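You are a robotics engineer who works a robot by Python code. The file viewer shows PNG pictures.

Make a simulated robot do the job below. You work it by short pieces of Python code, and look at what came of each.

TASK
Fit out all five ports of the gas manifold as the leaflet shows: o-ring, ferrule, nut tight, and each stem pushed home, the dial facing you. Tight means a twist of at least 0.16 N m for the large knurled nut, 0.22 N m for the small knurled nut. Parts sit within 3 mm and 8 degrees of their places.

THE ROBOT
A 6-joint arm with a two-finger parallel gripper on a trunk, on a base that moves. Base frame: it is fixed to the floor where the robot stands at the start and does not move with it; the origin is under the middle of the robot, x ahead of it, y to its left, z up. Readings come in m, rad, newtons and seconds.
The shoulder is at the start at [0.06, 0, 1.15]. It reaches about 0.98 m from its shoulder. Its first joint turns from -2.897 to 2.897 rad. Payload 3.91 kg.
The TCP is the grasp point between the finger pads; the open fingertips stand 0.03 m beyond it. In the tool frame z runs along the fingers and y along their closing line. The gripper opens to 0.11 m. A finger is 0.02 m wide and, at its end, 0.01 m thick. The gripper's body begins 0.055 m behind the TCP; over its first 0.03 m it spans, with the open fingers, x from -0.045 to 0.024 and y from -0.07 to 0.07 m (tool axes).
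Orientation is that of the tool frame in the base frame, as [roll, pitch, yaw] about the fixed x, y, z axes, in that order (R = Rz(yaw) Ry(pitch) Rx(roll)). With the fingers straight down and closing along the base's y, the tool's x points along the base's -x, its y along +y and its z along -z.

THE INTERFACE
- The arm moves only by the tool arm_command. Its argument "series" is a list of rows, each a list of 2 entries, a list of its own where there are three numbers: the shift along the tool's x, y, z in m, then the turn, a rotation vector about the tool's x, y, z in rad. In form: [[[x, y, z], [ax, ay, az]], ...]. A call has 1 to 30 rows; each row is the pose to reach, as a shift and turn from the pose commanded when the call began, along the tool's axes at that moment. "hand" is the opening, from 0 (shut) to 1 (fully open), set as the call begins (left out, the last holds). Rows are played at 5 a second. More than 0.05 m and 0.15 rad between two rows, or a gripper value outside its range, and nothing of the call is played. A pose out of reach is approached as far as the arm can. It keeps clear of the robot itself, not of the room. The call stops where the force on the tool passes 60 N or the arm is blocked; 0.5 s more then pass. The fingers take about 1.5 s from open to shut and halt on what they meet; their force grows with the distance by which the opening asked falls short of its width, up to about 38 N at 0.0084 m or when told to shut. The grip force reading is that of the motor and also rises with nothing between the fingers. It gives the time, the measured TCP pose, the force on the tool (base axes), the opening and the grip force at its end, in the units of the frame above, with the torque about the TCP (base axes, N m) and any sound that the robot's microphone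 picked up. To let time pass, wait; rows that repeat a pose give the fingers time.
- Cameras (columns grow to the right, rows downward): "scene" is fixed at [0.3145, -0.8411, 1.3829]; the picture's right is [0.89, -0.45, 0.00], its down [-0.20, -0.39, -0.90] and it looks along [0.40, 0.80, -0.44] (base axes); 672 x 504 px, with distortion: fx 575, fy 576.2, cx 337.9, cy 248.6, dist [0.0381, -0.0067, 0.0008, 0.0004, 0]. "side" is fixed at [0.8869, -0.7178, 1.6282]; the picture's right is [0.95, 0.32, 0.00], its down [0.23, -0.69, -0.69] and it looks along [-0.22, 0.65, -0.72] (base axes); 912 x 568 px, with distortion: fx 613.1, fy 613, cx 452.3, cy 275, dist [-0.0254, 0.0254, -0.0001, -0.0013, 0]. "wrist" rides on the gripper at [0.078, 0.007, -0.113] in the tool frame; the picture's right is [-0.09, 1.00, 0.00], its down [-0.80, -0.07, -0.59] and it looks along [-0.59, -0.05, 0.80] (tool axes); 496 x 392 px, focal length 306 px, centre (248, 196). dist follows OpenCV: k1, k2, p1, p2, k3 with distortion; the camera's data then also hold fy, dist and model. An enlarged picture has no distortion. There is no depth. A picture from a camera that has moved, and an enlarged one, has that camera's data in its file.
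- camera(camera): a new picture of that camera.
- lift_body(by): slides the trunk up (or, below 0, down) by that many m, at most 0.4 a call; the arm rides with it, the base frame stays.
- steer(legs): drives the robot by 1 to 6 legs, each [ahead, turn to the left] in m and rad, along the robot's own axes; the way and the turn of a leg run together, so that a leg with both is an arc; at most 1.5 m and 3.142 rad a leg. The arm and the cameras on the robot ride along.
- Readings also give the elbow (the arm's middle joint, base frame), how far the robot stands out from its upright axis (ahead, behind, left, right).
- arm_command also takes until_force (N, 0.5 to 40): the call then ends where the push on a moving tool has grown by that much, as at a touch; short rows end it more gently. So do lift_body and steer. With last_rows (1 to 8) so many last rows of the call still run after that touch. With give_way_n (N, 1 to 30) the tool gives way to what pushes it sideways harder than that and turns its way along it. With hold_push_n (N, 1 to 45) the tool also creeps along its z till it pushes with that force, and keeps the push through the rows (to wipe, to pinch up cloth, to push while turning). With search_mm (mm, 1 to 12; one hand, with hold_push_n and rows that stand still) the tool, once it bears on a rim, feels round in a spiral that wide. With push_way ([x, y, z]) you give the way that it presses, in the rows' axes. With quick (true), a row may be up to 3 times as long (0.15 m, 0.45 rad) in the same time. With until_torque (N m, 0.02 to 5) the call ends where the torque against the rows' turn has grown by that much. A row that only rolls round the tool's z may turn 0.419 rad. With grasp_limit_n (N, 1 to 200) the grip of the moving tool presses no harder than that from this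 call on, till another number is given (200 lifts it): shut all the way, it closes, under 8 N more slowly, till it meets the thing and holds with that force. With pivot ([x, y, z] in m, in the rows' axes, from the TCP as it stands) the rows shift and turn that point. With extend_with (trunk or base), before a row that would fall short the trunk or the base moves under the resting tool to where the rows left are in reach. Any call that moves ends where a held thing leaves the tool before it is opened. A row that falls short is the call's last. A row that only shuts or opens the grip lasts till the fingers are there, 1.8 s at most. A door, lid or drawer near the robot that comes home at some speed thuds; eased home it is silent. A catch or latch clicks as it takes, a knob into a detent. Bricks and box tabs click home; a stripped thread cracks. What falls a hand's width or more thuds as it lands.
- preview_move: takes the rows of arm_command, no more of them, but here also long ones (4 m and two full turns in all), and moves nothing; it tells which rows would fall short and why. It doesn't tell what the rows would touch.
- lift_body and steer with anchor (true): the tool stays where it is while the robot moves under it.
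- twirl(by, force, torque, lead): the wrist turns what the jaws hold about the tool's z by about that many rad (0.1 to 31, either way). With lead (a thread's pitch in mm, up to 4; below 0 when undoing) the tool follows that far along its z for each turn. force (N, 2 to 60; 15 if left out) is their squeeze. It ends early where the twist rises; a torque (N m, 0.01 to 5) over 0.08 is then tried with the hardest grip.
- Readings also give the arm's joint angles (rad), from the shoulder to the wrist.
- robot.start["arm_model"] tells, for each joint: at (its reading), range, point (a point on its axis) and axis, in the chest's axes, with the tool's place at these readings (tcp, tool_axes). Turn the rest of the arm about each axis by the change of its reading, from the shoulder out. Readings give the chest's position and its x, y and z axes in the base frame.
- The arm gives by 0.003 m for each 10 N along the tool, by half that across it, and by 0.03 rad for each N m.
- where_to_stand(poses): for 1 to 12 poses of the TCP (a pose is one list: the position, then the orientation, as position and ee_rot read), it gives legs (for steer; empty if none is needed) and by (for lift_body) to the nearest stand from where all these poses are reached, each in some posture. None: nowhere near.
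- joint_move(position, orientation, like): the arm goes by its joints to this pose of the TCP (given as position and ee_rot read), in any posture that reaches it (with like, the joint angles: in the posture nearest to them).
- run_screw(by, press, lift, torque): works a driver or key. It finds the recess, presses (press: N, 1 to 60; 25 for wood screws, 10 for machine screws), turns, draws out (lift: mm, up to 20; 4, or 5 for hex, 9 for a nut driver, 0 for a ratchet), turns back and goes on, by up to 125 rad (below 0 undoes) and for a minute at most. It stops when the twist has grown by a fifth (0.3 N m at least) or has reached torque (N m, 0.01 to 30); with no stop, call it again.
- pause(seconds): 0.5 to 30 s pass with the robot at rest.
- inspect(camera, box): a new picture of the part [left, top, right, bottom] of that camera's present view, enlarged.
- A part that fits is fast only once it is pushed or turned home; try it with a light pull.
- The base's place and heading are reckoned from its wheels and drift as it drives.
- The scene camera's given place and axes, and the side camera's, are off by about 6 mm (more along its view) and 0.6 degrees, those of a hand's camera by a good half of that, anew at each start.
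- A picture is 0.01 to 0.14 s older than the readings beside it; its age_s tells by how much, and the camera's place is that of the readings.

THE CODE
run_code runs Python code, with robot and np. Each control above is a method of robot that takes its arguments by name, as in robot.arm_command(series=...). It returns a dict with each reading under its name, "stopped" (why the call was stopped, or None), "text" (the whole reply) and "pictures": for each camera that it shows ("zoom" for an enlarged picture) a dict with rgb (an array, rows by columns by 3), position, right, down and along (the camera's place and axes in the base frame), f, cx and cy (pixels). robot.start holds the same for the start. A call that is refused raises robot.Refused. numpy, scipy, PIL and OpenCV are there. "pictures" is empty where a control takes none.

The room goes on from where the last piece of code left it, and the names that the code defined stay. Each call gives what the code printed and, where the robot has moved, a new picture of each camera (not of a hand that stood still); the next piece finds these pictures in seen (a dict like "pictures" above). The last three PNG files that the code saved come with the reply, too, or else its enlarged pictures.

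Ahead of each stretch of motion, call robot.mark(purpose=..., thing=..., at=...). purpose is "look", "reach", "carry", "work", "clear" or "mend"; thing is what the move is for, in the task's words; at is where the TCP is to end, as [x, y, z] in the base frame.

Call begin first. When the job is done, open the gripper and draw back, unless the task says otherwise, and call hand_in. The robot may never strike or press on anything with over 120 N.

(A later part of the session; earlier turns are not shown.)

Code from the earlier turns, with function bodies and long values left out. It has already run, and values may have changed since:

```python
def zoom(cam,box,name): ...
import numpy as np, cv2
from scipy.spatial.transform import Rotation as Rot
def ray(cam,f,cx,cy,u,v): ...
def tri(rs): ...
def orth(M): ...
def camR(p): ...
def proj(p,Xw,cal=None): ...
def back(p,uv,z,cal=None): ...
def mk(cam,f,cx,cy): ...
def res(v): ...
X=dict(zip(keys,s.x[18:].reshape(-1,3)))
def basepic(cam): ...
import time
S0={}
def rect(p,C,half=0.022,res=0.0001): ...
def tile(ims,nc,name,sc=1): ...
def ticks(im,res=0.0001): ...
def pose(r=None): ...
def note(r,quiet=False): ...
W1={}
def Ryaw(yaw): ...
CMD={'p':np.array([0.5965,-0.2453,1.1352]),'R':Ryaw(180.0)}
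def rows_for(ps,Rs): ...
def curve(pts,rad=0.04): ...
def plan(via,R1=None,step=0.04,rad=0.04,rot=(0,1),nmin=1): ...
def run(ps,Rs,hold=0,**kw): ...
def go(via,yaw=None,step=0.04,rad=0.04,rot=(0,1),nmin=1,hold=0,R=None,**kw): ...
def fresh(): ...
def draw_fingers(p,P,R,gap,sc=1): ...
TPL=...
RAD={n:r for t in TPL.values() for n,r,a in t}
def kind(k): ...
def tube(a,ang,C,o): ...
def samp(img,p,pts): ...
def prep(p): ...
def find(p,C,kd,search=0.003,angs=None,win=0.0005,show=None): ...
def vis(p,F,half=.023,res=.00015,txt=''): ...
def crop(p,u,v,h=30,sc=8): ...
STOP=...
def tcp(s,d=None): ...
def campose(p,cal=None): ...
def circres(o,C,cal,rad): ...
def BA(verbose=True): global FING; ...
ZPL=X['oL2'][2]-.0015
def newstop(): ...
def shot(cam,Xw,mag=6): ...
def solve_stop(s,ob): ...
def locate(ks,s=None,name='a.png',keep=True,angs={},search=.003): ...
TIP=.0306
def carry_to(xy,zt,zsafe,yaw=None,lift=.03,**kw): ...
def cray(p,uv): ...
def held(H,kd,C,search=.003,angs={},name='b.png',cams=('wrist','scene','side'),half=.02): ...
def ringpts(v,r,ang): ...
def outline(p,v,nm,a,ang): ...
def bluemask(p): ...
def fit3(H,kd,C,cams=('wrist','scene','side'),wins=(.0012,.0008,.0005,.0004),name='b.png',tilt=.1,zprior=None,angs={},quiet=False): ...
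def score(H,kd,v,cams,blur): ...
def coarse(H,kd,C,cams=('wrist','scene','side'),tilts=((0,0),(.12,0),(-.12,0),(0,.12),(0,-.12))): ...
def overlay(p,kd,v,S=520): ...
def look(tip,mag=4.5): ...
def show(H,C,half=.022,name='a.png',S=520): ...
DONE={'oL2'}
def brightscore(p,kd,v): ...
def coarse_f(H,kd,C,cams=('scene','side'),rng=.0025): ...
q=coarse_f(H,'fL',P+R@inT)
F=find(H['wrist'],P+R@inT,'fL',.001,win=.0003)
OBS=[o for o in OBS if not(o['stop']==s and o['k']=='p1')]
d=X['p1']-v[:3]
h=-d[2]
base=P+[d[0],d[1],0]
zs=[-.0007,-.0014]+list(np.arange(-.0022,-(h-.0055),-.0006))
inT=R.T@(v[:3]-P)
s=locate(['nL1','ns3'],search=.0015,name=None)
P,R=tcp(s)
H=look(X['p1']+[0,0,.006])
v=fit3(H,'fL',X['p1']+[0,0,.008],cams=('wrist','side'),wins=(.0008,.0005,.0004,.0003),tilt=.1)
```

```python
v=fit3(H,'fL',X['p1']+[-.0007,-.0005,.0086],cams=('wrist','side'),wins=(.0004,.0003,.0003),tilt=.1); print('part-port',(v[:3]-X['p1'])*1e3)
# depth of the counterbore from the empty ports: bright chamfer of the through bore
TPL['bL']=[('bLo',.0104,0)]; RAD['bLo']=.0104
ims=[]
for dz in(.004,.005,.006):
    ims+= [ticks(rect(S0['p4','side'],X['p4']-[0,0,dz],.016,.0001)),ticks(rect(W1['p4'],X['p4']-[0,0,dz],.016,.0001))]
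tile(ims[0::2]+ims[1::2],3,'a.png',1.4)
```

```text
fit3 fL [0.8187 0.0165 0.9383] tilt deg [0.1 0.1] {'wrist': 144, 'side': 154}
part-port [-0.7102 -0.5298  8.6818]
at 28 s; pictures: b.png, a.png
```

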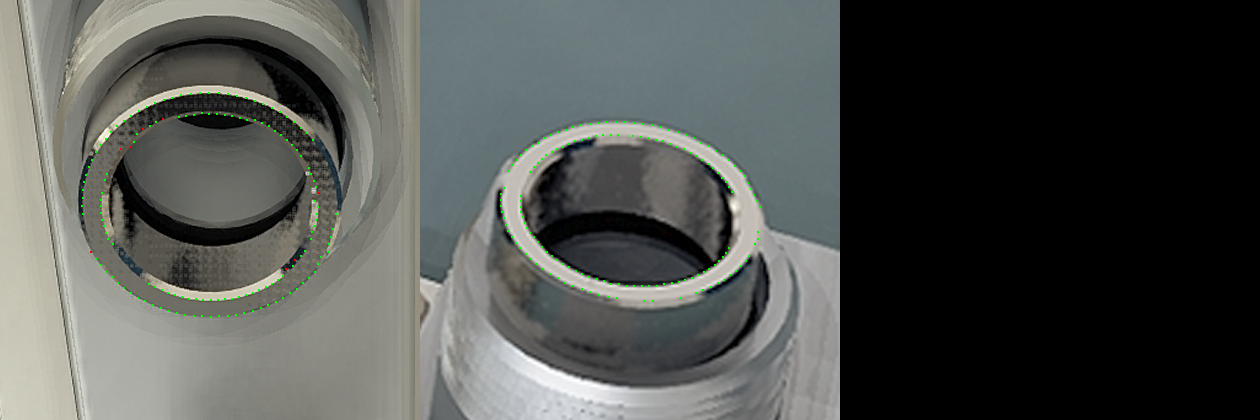

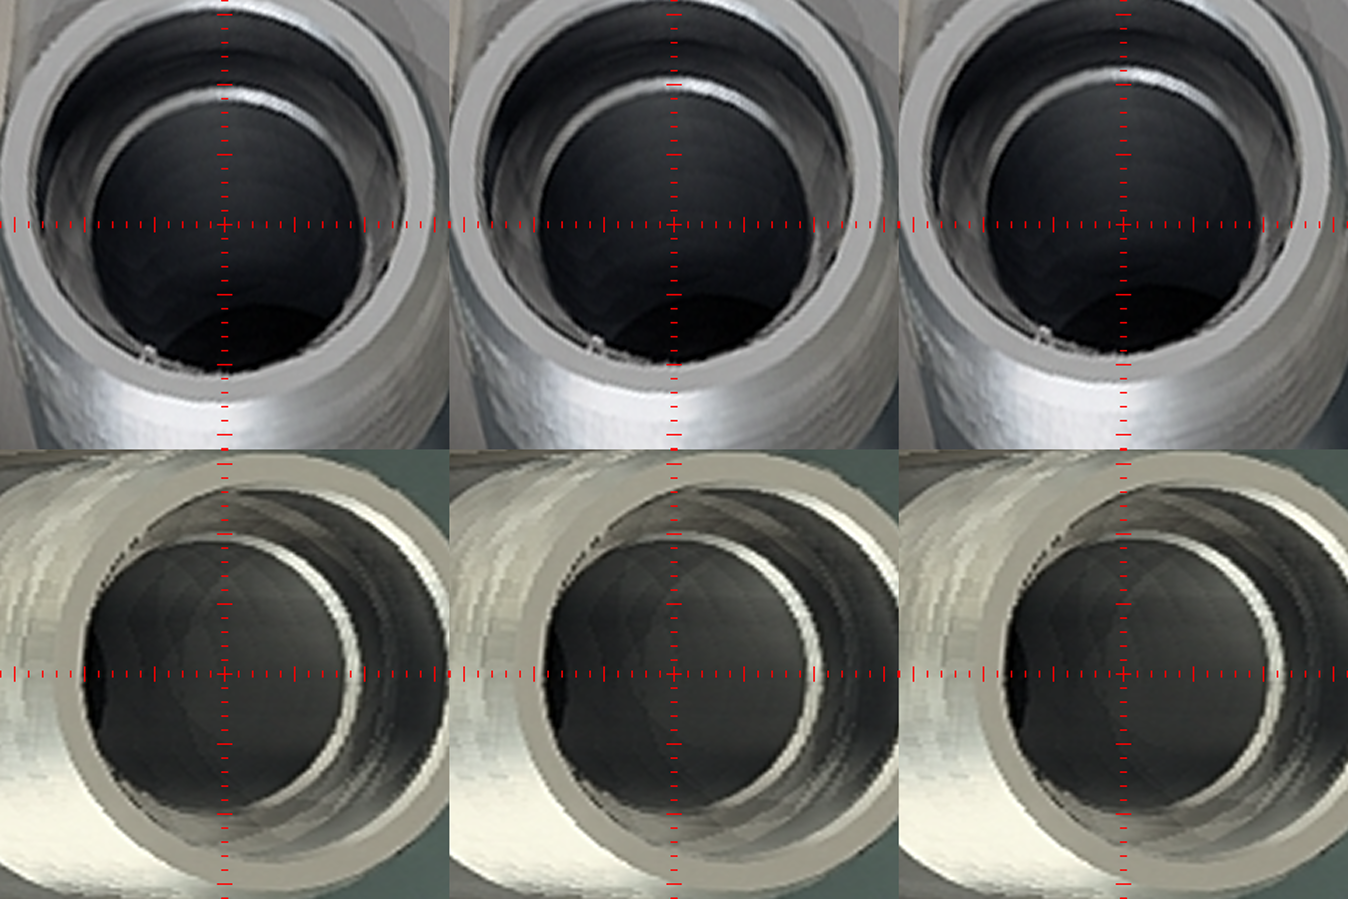

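```python
CMD['p']=P.copy()
c=X['nL1']; tgt=np.array([c[0],c[1],ZPL+TIP+.004])
a=CMD['p'].copy()
robot.mark(purpose='reach',thing='large knurled nut',at=tgt.tolist())
r=go([a+[0,0,.03],[c[0],c[1],a[2]+.015],tgt],yaw=112,rad=.04,step=.025,rot=(.1,.75),hold=3)
s=locate(['nL1','ns3','ns2'])
P,R=tcp(s); print('in tool',R.T@(X['nL1']-P)*1e3)
```

```text
t 30.5 pos [0.7029, 0.0354, 0.9008] rot [3.138, 0.002, 1.956] F [0.2, -0.1, 0.3] T [-0.04, 0.02, 0.02] gap 0.0485 grip 0.1 stop None
   cmd [0.7028 0.0354 0.9001] meas-cmd mm [0.1 0.  0.7]
stop 16 true [0.7029 0.0355 0.9004] cost 4.1 true-cmd [0.14 0.17 0.34] true-read [ 0.   0.1 -0.4] true-pic [ 0.5 -0.2  0.2] rot-cmd mrad [-0.7 -2.5  1.4]
in tool [-0.0846 -0.2287 15.3313]
at 31 s; pictures: scene, wrist, side, a.png
```

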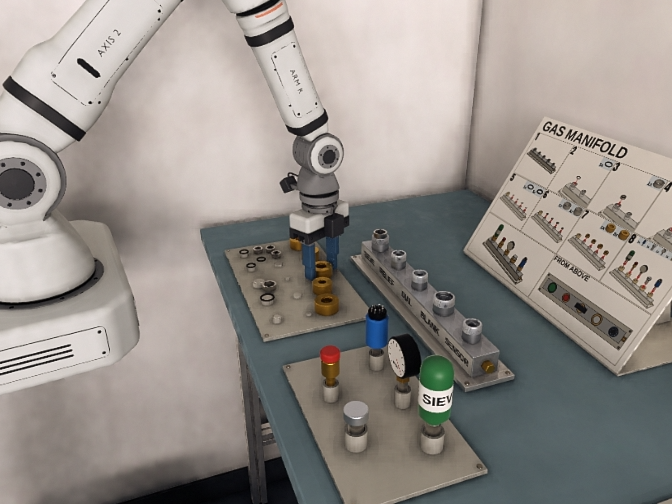

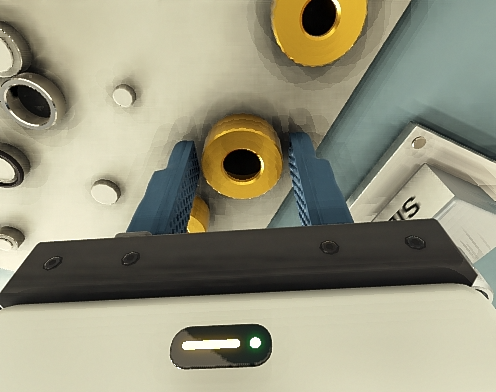

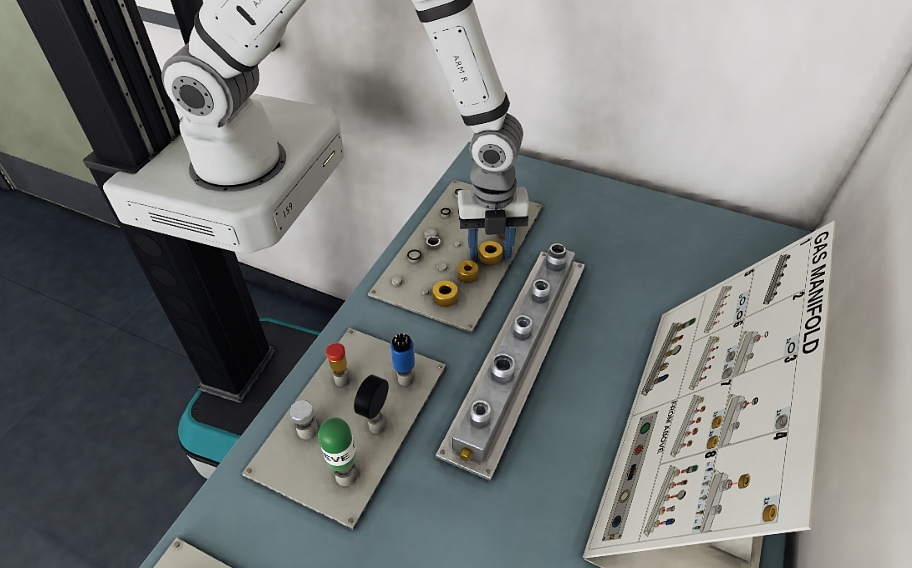

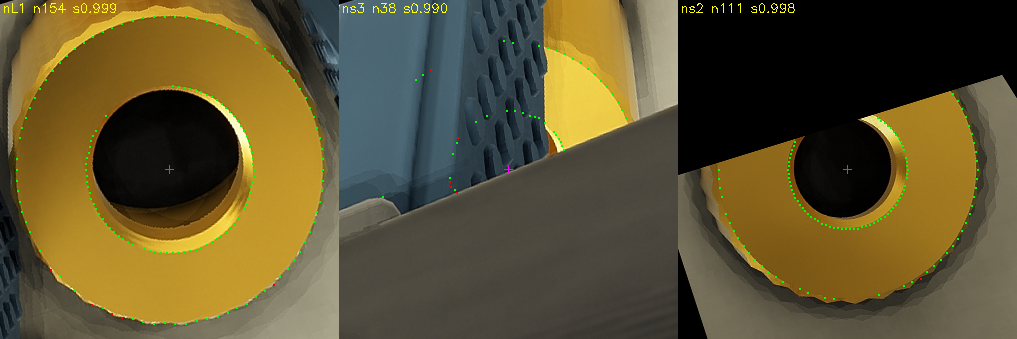

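```python
OBS=[o for o in OBS if not(o['stop']==s and o['k']=='ns3')]
CMD['p']=P.copy()
r=run([P],[CMD['R']],hand=0.0,grasp_limit_n=15)
inT=R.T@(X['nL1']-P); inT[1]=0
NH=.0195
def drop_path(tgt,zs,vert=.016,yaw=None,step=.035,rad=.05,rot=(0,1),extra=[]):
    a=CMD['p']; top=tgt+[0,0,vert]
    ps,Rs=plan([[a[0],a[1],zs]]+extra+[[tgt[0],tgt[1],max(zs,top[2]+.008)],top],None if yaw is None else Ryaw(yaw),step,rad,rot)
    n=max(2,int(np.ceil(vert/.006))); t=np.arange(1,n+1)/n; w=1-(1-t)**1.5
    return list(ps)+[top+(tgt-top)*x for x in w],list(Rs)+[Rs[-1]]*n
c=X['p1']; off=-(CMD['R']@inT)
tgt=np.array([c[0]+off[0]-.0002,c[1]+off[1]+.0002,c[2]+inT[2]+NH+.004])
robot.mark(purpose='carry',thing='large knurled nut to SIEVE port',at=(tgt-[0,0,.005]).tolist())
ps,Rs=drop_path(tgt,tgt[2]+.022,vert=.012,rad=.04)
r=run(ps,Rs,hold=3)
DONE.add('nL1')
s=locate(['ns2','ns3'],search=.002)
P,R=tcp(s); H=look(P+R@inT,3.3)
v=fit3(H,'nL',P+R@inT,wins=(.0008,.0005,.0004,.0003),tilt=.03); print('in tool',R.T@(v[:3]-P)*1e3,'part-port',(v[:3]-X['p1'])*1e3)
_=show(H,v[:3]-[0,0,.012],half=.03,name='c.png')
```

```text
t 31.5 pos [0.703, 0.0355, 0.9006] rot [3.14, 0.002, 1.956] F [0.0, -0.1, 0.8] T [-0.02, 0.01, 0.01] gap 0.0416 grip 15.3 stop None
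   cmd [0.7029 0.0355 0.9004] meas-cmd mm [ 0.1 -0.   0.2]
t 34.2 pos [0.8214, 0.017, 0.9682] rot [3.14, 0.0, 1.953] F [0.6, -0.1, -0.8] T [0.0, -0.02, -0.02] gap 0.0415 grip 15.1 stop None
   cmd [0.8191 0.0173 0.9684] meas-cmd mm [ 2.3 -0.3 -0.2]
stop 17 true [0.8208 0.0169 0.968 ] cost 0.5 true-cmd [ 1.66 -0.49 -0.44] true-read [-0.6 -0.1 -0.2] true-pic [ 0.3 -0.9  0.6] rot-cmd mrad [-0.1 -0.1 -0.6]
fit3 nL [0.8205 0.0168 0.9528] tilt deg [0.  0.1] {'wrist': 154, 'scene': 86, 'side': 153}
in tool [-0.0034 -0.2856 15.2118] part-port [ 1.1702 -0.3194 23.1784]
at 34 s; pictures: scene, wrist, side, a.png, b.png, c.png
```

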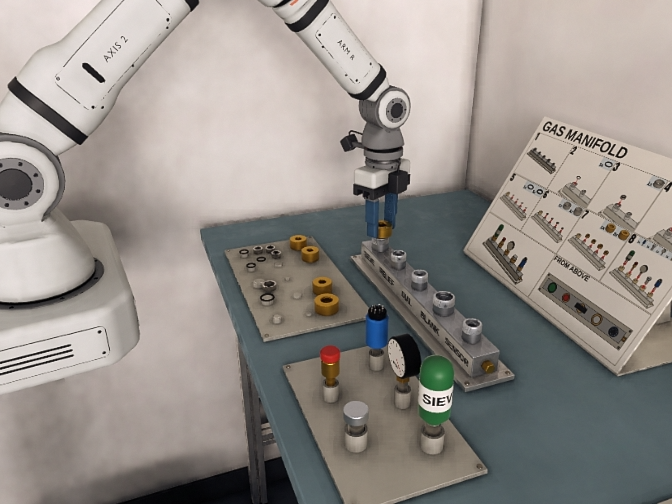

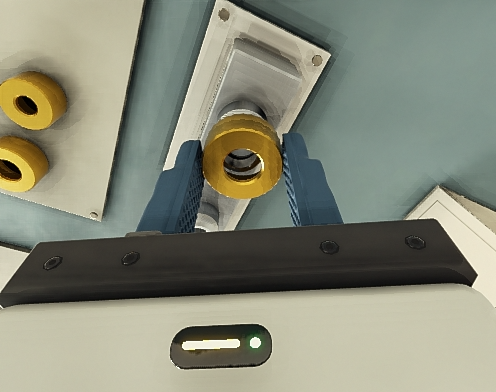

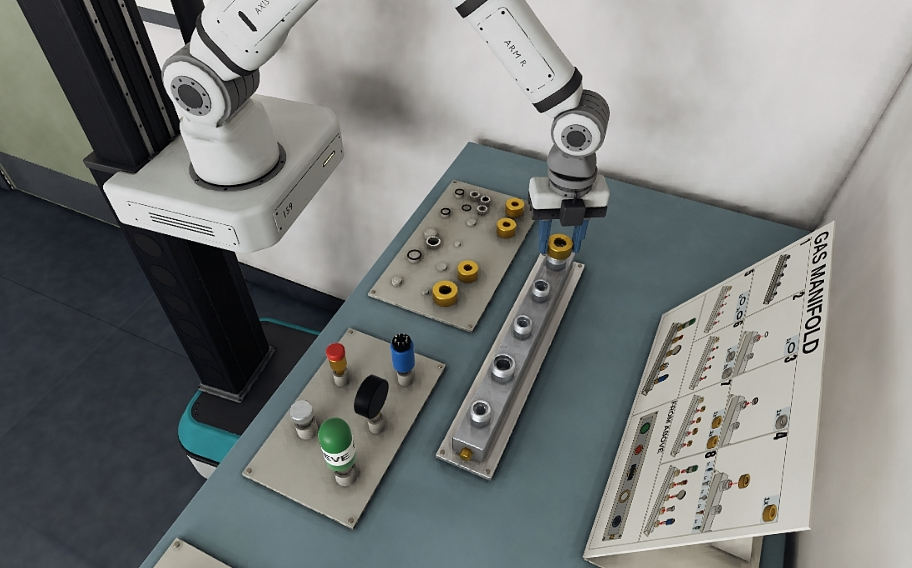

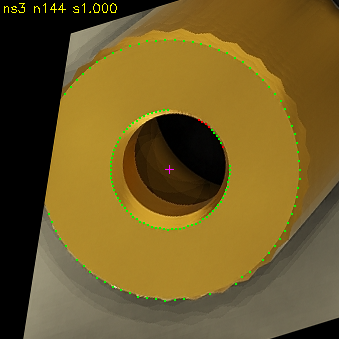

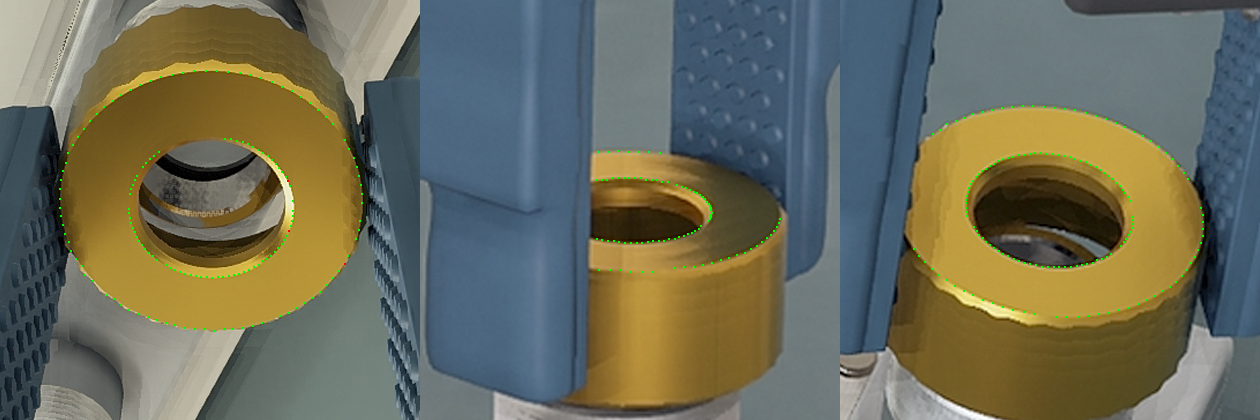

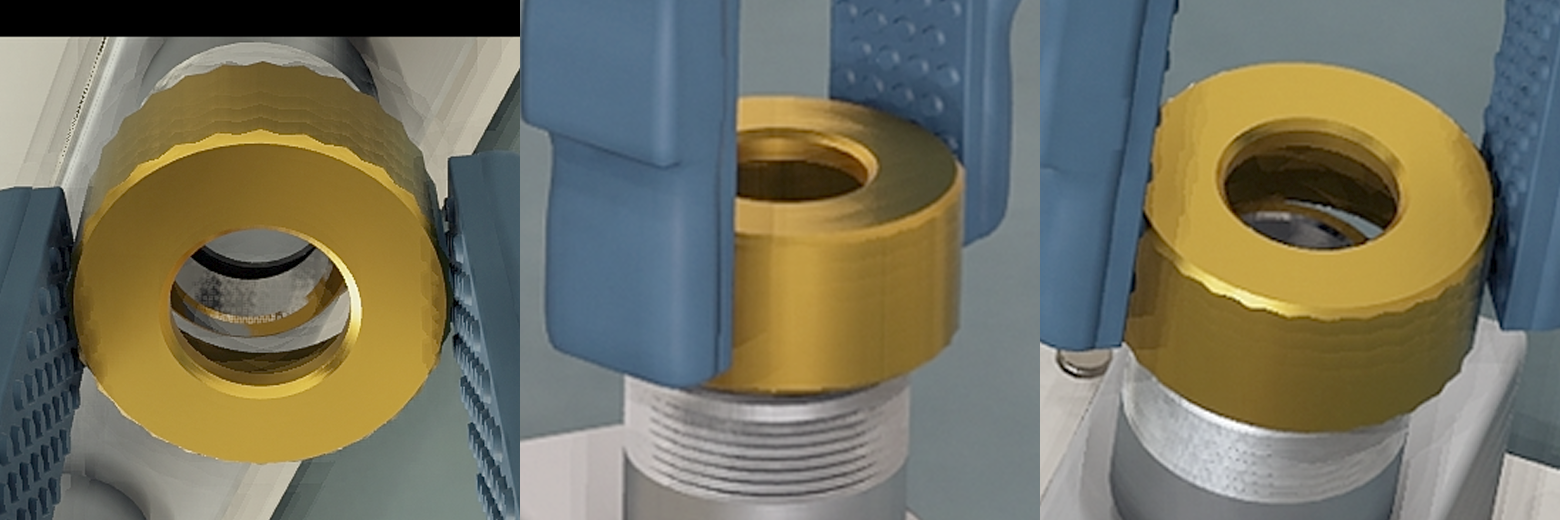

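```python
CMD['p']=P.copy(); d=X['p1']-v[:3]; h=-d[2]; inT=R.T@(v[:3]-P)
base=P+[d[0],d[1],0]
zs=[-.0008,-.0016,-.0026]+list(np.arange(-.0034,-.0125,-.0007))
robot.mark(purpose='carry',thing='large knurled nut onto SIEVE port',at=(base+[0,0,-.005]).tolist())
r=run([base+[0,0,z] for z in zs],[CMD['R']]*len(zs),until_force=4)
s=locate(['ns3'],search=.002,name=None)
P,R=tcp(s); H=look(P+R@inT,3.3)
v=fit3(H,'nL',P+R@inT,wins=(.0008,.0005,.0004,.0003),tilt=.03); print('in tool',R.T@(v[:3]-P)*1e3,'part-port',(v[:3]-X['p1'])*1e3)
```

```text
t 36.7 pos [0.8187, 0.0174, 0.9625] rot [3.138, -0.001, 1.957] F [3.4, 1.2, -1.7] T [0.0, 0.04, 0.0] gap 0.0416 grip 14.4 stop stopped in row 10: the force on the tool changed by as much as was asked; the commanded pose now lies on the row's line, as far along as the tool got
STOPPED clock: 36.7
position: [0.8187, 0.0174, 0.9625]
ee_rot: [3.138, -0.001, 1.957]
wrist_force: [3.4, 1.2, -1.7]
ft_torque: [0.0, 0.04, 0.0]
finger_gap: 0.0416
gripper_force: 14.4
joint angles: [-0.03, 0.735, 0.0, 1.689, 0.002, 0.714, 1.215]
elbow: [0.5444, 0.0095, 1.4196]
joints allow a turn about the tool's z of: [1.745, -4.189]
trunk travel left (down, up): [-0.575, 0.035]
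robot x, y, heading: [0.1903, 0.0024, -0.001]
stands out: [0.69, 0.26, 0.263, 0.263]
chest position: [0.191, 0.0018, 1.1497]
chest axes: [[1.0, -0.0002, -0.0007], [0.0002, 1.0, -0.0002], [0.0007, 0.0002, 1.0]]
stopped in row 10: the force on the tool changed by as much as was asked; the commanded pose now lies on the row's line, as far along as the tool got
   cmd [0.8187 0.0174 0.9625] meas-cmd mm [0. 0. 0.]
stop 18 true [0.8192 0.0178 0.9619] cost 0.6 true-cmd [ 0.54  0.42 -0.59] true-read [ 0.5  0.4 -0.6] true-pic [-1.5  0.4  1.7] rot-cmd mrad [ 1.  -2.3  0.7]
fit3 nL [0.8194 0.0171 0.9462] tilt deg [ 0.  -0.1] {'wrist': 157, 'scene': 85, 'side': 152}
in tool [-0.7199 -0.1713 15.7565] part-port [ 0.0245  0.03   16.5464]
at 37 s; pictures: scene, wrist, side, b.png
```

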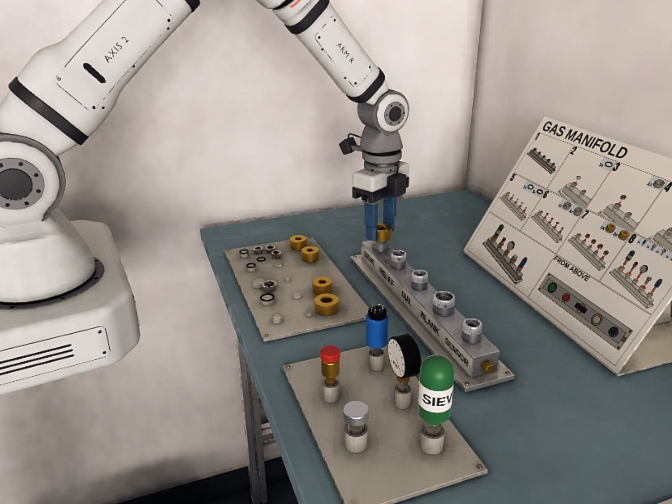

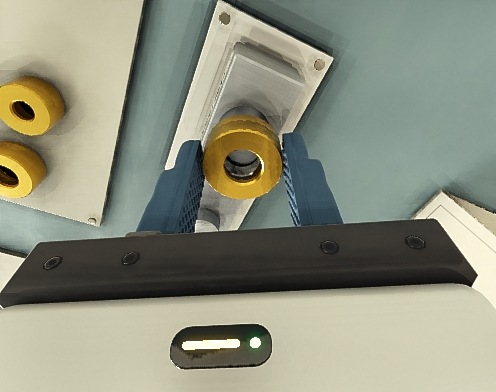

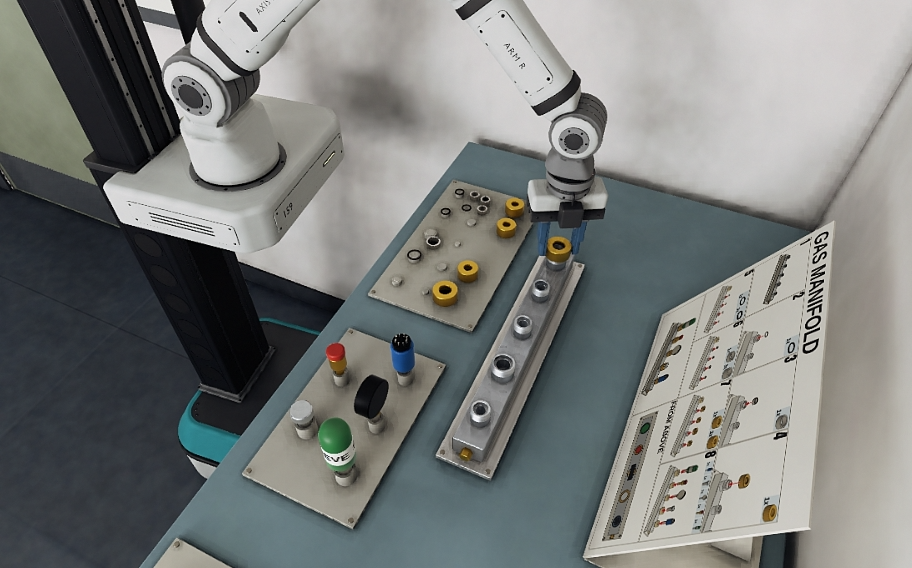

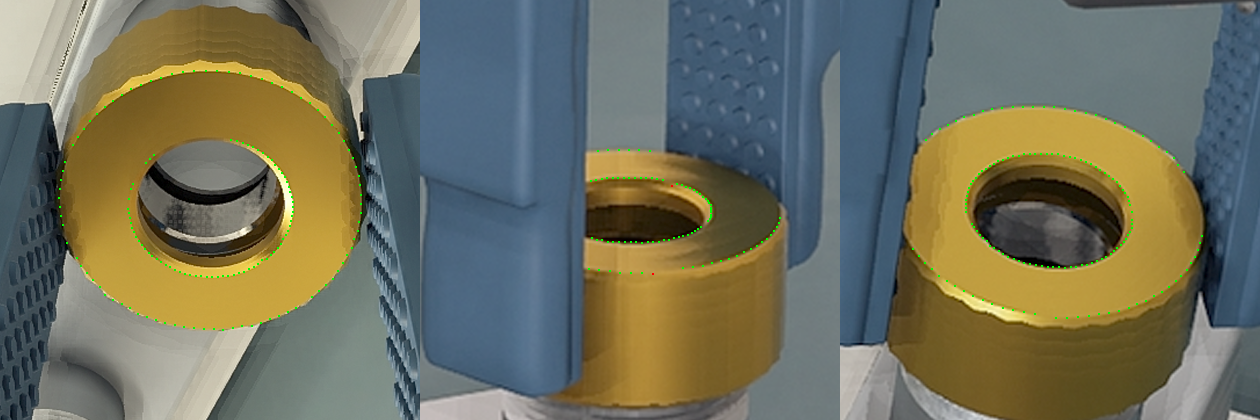

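```python
robot.mark(purpose='work',thing='large knurled nut on SIEVE port',at=(P-[0,0,.004]).tolist())
r=note(robot.twirl(by=25,force=15,torque=0.24,lead=1.5)); print(r['text'])
```

```text
t 97.2 pos [0.8192, 0.0172, 0.9582] rot [3.135, -0.003, 0.557] F [-0.1, 0.5, -0.4] T [0.02, 0.0, -0.04] gap 0.0638 grip 0.1 stop None
clock: 97.2
position: [0.8192, 0.0172, 0.9582]
ee_rot: [3.135, -0.003, 0.557]
wrist_force: [-0.1, 0.5, -0.4]
mean force: [-0.11, 0.14, 0.14]
ft_torque: [0.02, 0.0, -0.04]
finger_gap: 0.0638
gripper_force: 0.1
joint angles: [-0.03, 0.742, 0.0, 1.688, -0.003, 0.705, 2.618]
elbow: [0.55, 0.0111, 1.4176]
trunk travel left (down, up): [-0.575, 0.035]
robot x, y, heading: [0.1903, 0.0024, -0.001]
stands out: [0.725, 0.26, 0.263, 0.263]
chest position: [0.1905, 0.0017, 1.1497]
chest axes: [[1.0, -0.0002, -0.0002], [0.0002, 1.0, 0.0], [0.0002, 0.0, 1.0]]
fingers rolled: 17.104
strokes: 6
at 97 s; pictures: scene, wrist, side
```

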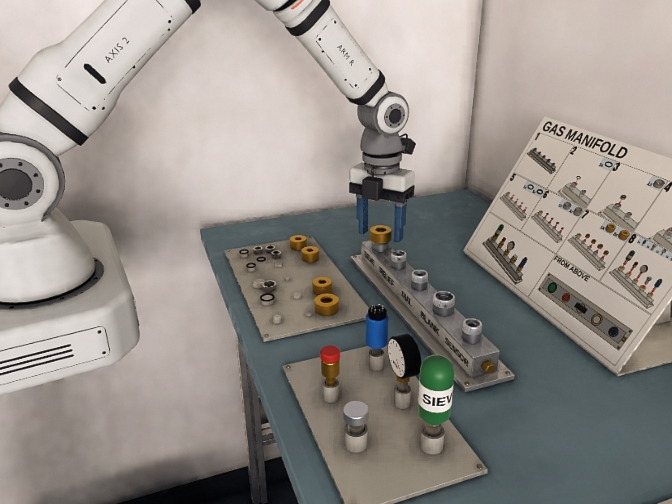

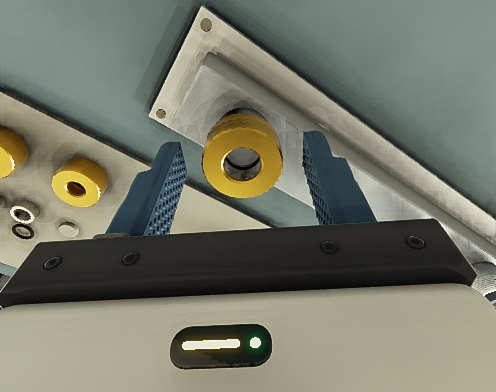

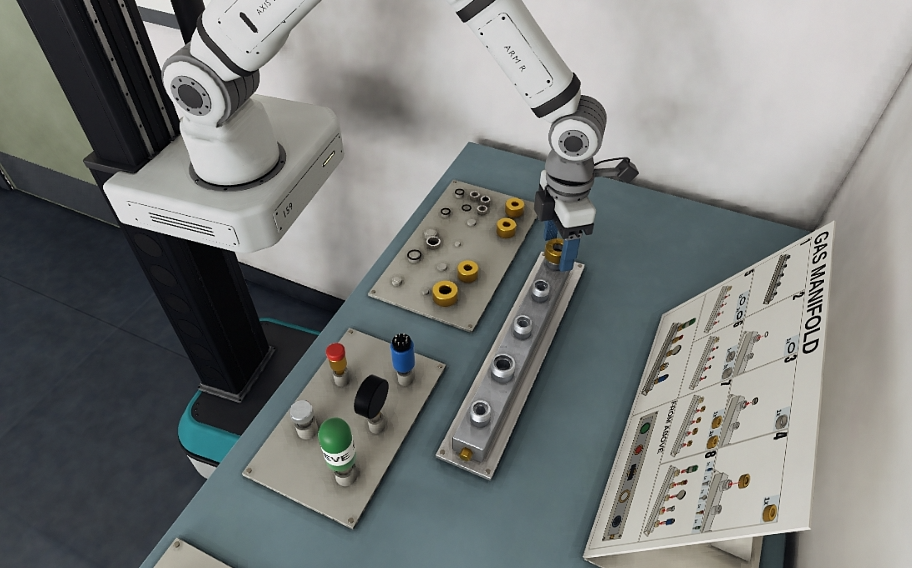

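```python
def resync():
    P,R=pose(); e=Rot.from_matrix(R).as_euler('xyz'); CMD['p']=P; CMD['R']=Ryaw(np.degrees(e[2]))
resync()
def nut_on(k,h,kd,name='b.png',cams=('scene','side')):
    C=X[k]+[0,0,h]; H={c:shot(c,C) for c in cams}
    best=max(((score(H,kd,np.r_[C+[0,0,dz],0,0],cams,.0004),dz) for dz in np.arange(-.003,.0031,.0002)))
    v=fit3(H,kd,C+[0,0,best[1]],cams=cams,wins=(.0006,.0004,.0004),tilt=.03,name=name,quiet=True); print(k,'nut-port',np.round((v[:3]-X[k])*1e3,2),'tilt',np.round(np.degrees(v[3:]),1)); return v,H
s=newstop()
v,H=nut_on('p1',.0125,'nL')
pw=shot('wrist',v[:3],3.3); tile([pw['rgb']],1,'a.png',2)
```

```text
p1 nut-port [-0.04 -0.16 12.62] tilt [ 0. -0.]
at 97 s; pictures: b.png, a.png
```

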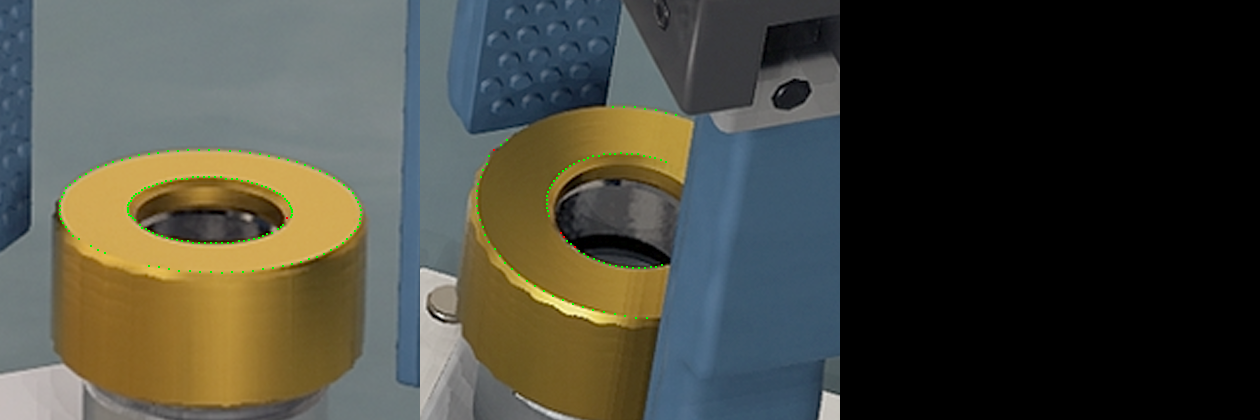

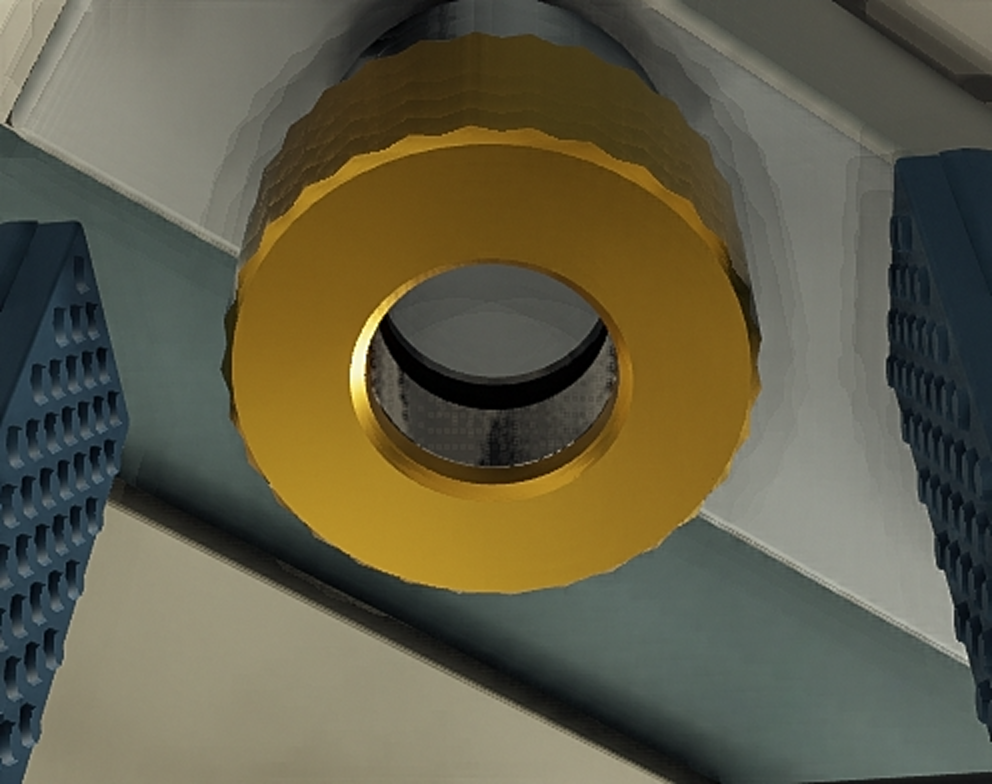

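```python
robot.mark(purpose='work',thing='large knurled nut on SIEVE port',at=(CMD['p']-[0,0,.001]).tolist())
r=note(robot.twirl(by=12,force=15,torque=0.24,lead=1.5)); print(r['text'])
resync(); s=newstop()
v,H=nut_on('p1',.012,'nL')
```

```text
t 131.6 pos [0.8201, 0.0169, 0.9565] rot [-3.137, 0.015, -2.921] F [0.3, 0.5, 0.2] T [0.01, 0.04, -0.01] gap 0.0636 grip 0.2 stop the twist at the wrist rose to the torque asked for
clock: 131.6
position: [0.8201, 0.0169, 0.9565]
ee_rot: [-3.137, 0.015, -2.921]
wrist_force: [0.3, 0.5, 0.2]
mean force: [-0.09, 0.04, -0.11]
ft_torque: [0.01, 0.04, -0.01]
finger_gap: 0.0636
gripper_force: 0.2
joint angles: [-0.03, 0.744, 0.0, 1.695, -0.003, 0.688, -0.188]
elbow: [0.55, 0.0111, 1.4176]
trunk travel left (down, up): [-0.575, 0.035]
robot x, y, heading: [0.1903, 0.0024, -0.001]
stands out: [0.676, 0.26, 0.263, 0.263]
chest position: [0.1905, 0.0017, 1.1497]
chest axes: [[1.0, -0.0002, -0.0002], [0.0002, 1.0, 0.0], [0.0002, 0.0, 1.0]]
fingers rolled: 4.067
strokes: 4
stopped: the twist at the wrist rose to the torque asked for
p1 nut-port [-0.01 -0.09 11.63] tilt [ 0.1 -0. ]
at 132 s; pictures: scene, wrist, side, b.png
```

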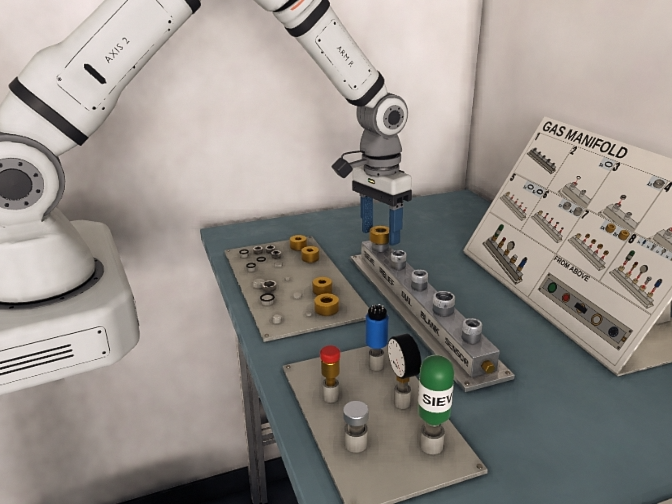

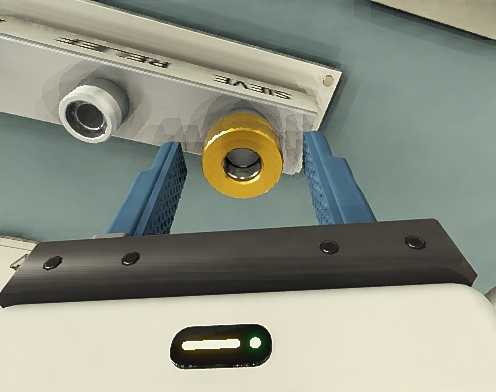

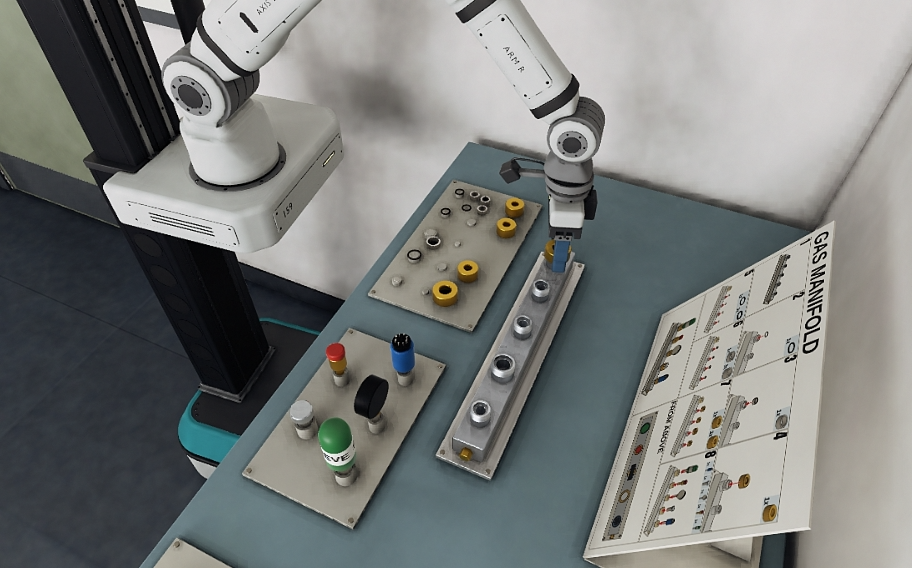

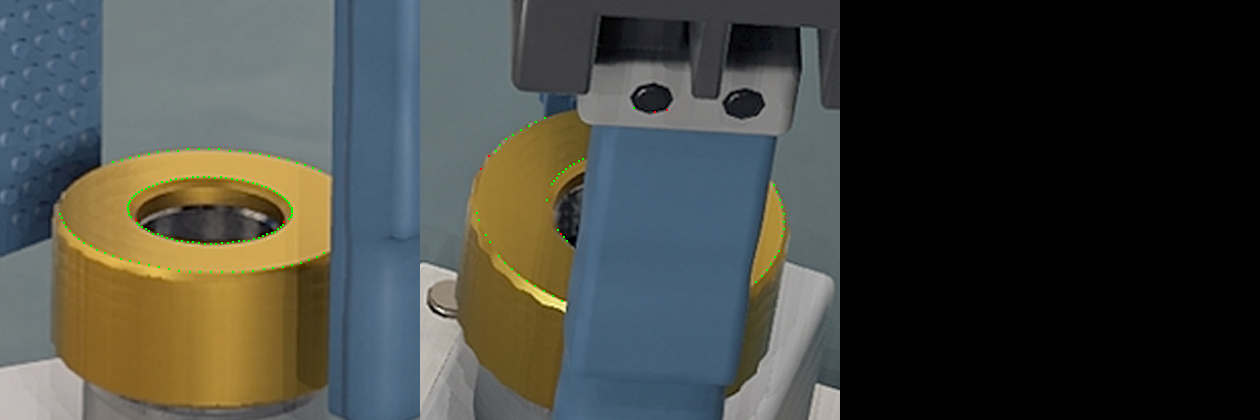

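```python
def resync():
    P,R=pose(); CMD['p']=P; CMD['R']=R
resync(); STOP[s]['R']=orth(STOP[s]['Rread']+STOP[s]['Rpic']); STOP[s]['cmdR']=CMD['R']
X['nLa']=X['p1']+[0,0,.01163]
s=locate(['p2','nLa'],s=s,search=.002)
pw=shot('wrist',X['nLa'],5); tile([pw['rgb']],1,'b.png',2)
OBS=[o for o in OBS if o['k']!='nLa']
used={o['stop'] for o in OBS}|{2}
OLD={q:STOP.pop(q) for q in list(STOP) if q not in used}
t=time.time(); _=BA(); print(time.time()-t); print({k:X[k] for k in ['p1','p2','p3','p4','p5','os1','os2','os3','oL1']})
STOP.update(OLD)
```

```text
stop 20 true [0.8195 0.0173 0.9564] cost 0.5 true-cmd [-0.64  0.4  -0.14] true-read [-0.6  0.4 -0.1] true-pic [ 1.  -0.3  0.7] rot-cmd mrad [-0.2  0.1  0.9]
cost 35.03103547264424 n 593
{'scene': array([-10.05,  -1.63,  -0.21,   6.05,  -4.48,   7.91]), 'side': array([-0.89, -1.72,  4.57,  0.56,  1.47,  3.32]), 'wrist': array([ 2.86,  0.11, -4.97, -6.09, -0.27, -4.25])} fing [ 9.7984  0.8686 29.8483]
stop 1 true-read [ 0.13  0.31 -0.02 -0.1   0.16 -0.41] true-cmd [-0.07  0.31  0.08]
stop 2 true-read [-0.19 -0.08 -0.13 -0.51 -0.22 -0.48] true-cmd [ 1.41  0.82 -0.83]
stop 3 true-read [ 0.19 -0.15  0.07  0.12  0.1   0.41] true-cmd [0.65 0.03 0.59]
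stop 8 true-read [-0.29  0.53 -0.18 -0.24  0.3   0.19] true-cmd [ 0.83 -0.55  0.63]
stop 9 true-read [-0.02 -0.09  0.48  0.17  0.36 -0.21] true-cmd [ 0.32  0.   -0.34]
stop 11 true-read [-0.36 -0.27 -0.31 -0.27 -0.3  -0.44] true-cmd [-0.3   0.62 -0.15]
stop 13 true-read [ 0.39 -0.13 -0.09 -0.12 -0.02  0.13] true-cmd [ 0.49 -0.37 -1.24]
stop 14 true-read [ 0.27 -0.88  0.51 -0.45  0.34  0.32] true-cmd [-0.6  -0.37 -0.32]
stop 15 true-read [ 0.23 -0.23 -0.16  0.08 -0.01  0.33] true-cmd [-0.7   0.86 -0.39]
stop 16 true-read [ 0.3   0.2  -0.19 -0.02 -0.03  0.72] true-cmd [0.16 0.41 0.22]
stop 17 true-read [-0.22 -0.22 -0.11  0.02  0.05  0.08] true-cmd [ 1.59 -0.2  -0.73]
stop 18 true-read [-0.55  0.61  0.17  0.    0.34 -0.34] true-cmd [ 0.46  0.62 -0.97]
stop 20 true-read [ 0.24  0.2   0.03  0.   -0.01  0.06] true-cmd [-0.6   0.56 -0.38]
6.011445999145508
{'p1': array([0.8194, 0.0173, 0.9295]), 'p2': array([ 0.8106, -0.0622,  0.9296]), 'p3': array([ 0.8018, -0.1418,  0.9295]), 'p4': array([ 0.793 , -0.2213,  0.9296]), 'p5': array([ 0.7842, -0.3009,  0.9295]), 'os1': array([0.5989, 0.1805, 0.8749]), 'os2': array([0.5919, 0.117 , 0.8749]), 'os3': array([0.6233, 0.1482, 0.8669]), 'oL1': array([ 0.5778, -0.0104,  0.875 ])}
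at 132 s; pictures: a.png, b.png
```

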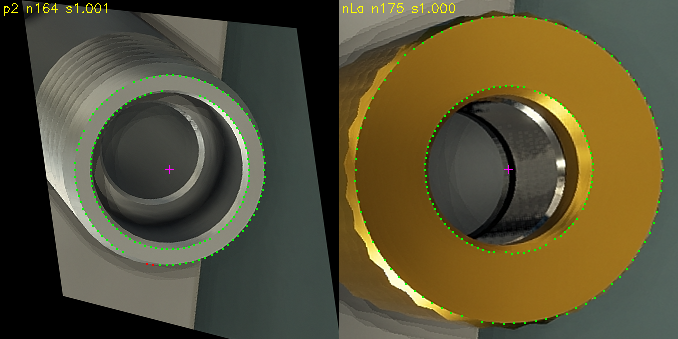

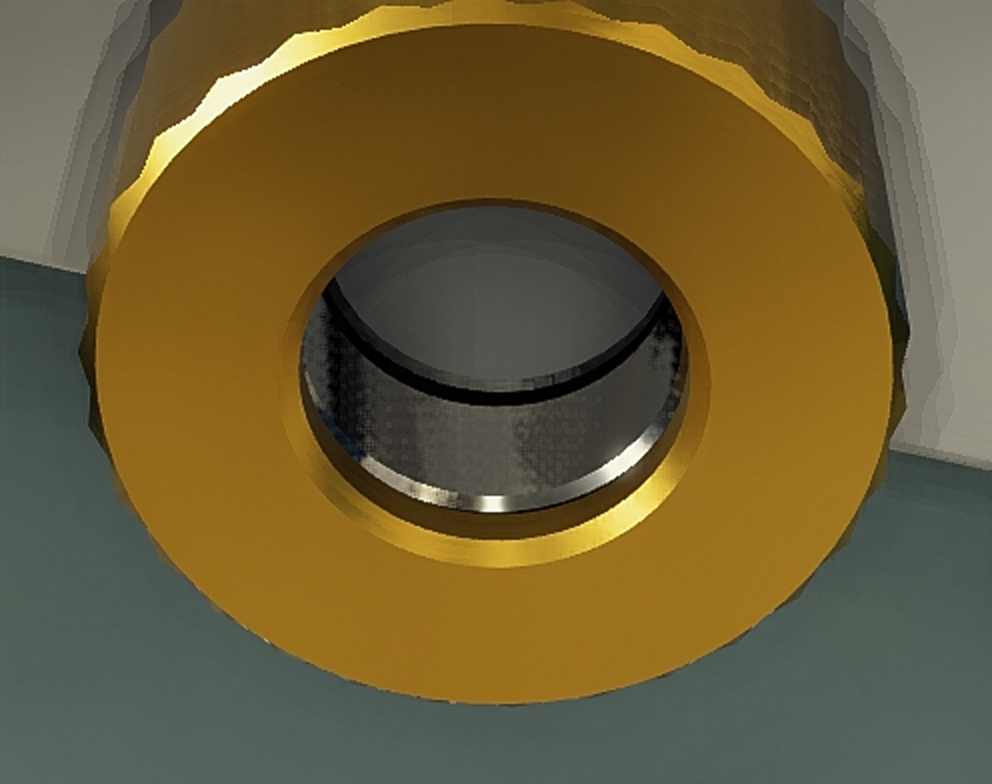

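```python
X['nLa']=X['p1']+[0,0,.01163]; ZPL=X['os3'][2]-.0015
P,R=tcp(s); CMD['p']=P.copy(); CMD['R']=R.copy()
def yaw_now(): return np.degrees(np.arctan2(CMD['R'][1,0],CMD['R'][0,0]))%360
robot.mark(purpose='clear',thing='large knurled nut',at=(P+[0,0,.028]).tolist())
r=go([P+[0,0,.028]],yaw=yaw_now()-17,step=.015)
def reach(k,zt,yaw,gap,thing,zs=None,vert=.014,rot=(0,.9),step=.035,up=0.0):
    c=X[k]; tgt=np.array([c[0],c[1],zt]); a=CMD['p']; top=tgt+[0,0,vert]
    zs=zs or max(a[2]+up,zt+.06)
    robot.mark(purpose='reach',thing=thing,at=tgt.tolist())
    via=([a+[0,0,up]] if up else [])
    d=np.r_[c[:2]-a[:2],0]; L=np.linalg.norm(d)
    via+=[[c[0],c[1],zs] if L<.16 else np.r_[c[:2]-d[:2]/L*.03,zs-.01],top] 
    ps,Rs=plan(via,Ryaw(yaw),step,.05,rot)
    n=max(2,int(np.ceil(vert/.006))); t=np.arange(1,n+1)/n; w=1-(1-t)**1.5
    return run(list(ps)+[top+(tgt-top)*x for x in w],list(Rs)+[Rs[-1]]*n,hold=2,**({} if gap is None else dict(hand=gap/.11)))
r=reach('os2',X['os2'][2]+.0285,85,.027,'small o-ring',zs=.98)
s=locate(['os2','os3','os1','fs3'])
P,R=tcp(s); print('in tool',R.T@(X['os2']-P)*1e3)
```

```text
t 132.6 pos [0.8174, 0.0181, 0.9851] rot [3.14, 0.004, 3.066] F [-0.2, 0.6, 0.8] T [0.0, 0.0, 0.0] gap 0.0636 grip 0.0 stop None
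   cmd [0.8195 0.0175 0.9841] meas-cmd mm [-2.1  0.6  1. ]
t 137.1 pos [0.5909, 0.1162, 0.9026] rot [-3.141, 0.004, 1.486] F [-0.4, 0.4, 0.0] T [0.03, 0.02, -0.02] gap 0.0276 grip 0.1 stop None
   cmd [0.5919 0.117  0.9034] meas-cmd mm [-1.  -0.8 -0.8]
stop 21 true [0.5913 0.1166 0.9031] cost 29.2 true-cmd [-0.61 -0.33 -0.3 ] true-read [0.4 0.4 0.5] true-pic [-0.9 -0.2 -0.6] rot-cmd mrad [-2.9  1.2  2.1]
in tool [ 0.4609  0.6058 28.201 ]
at 137 s; pictures: scene, wrist, side, a.png
```

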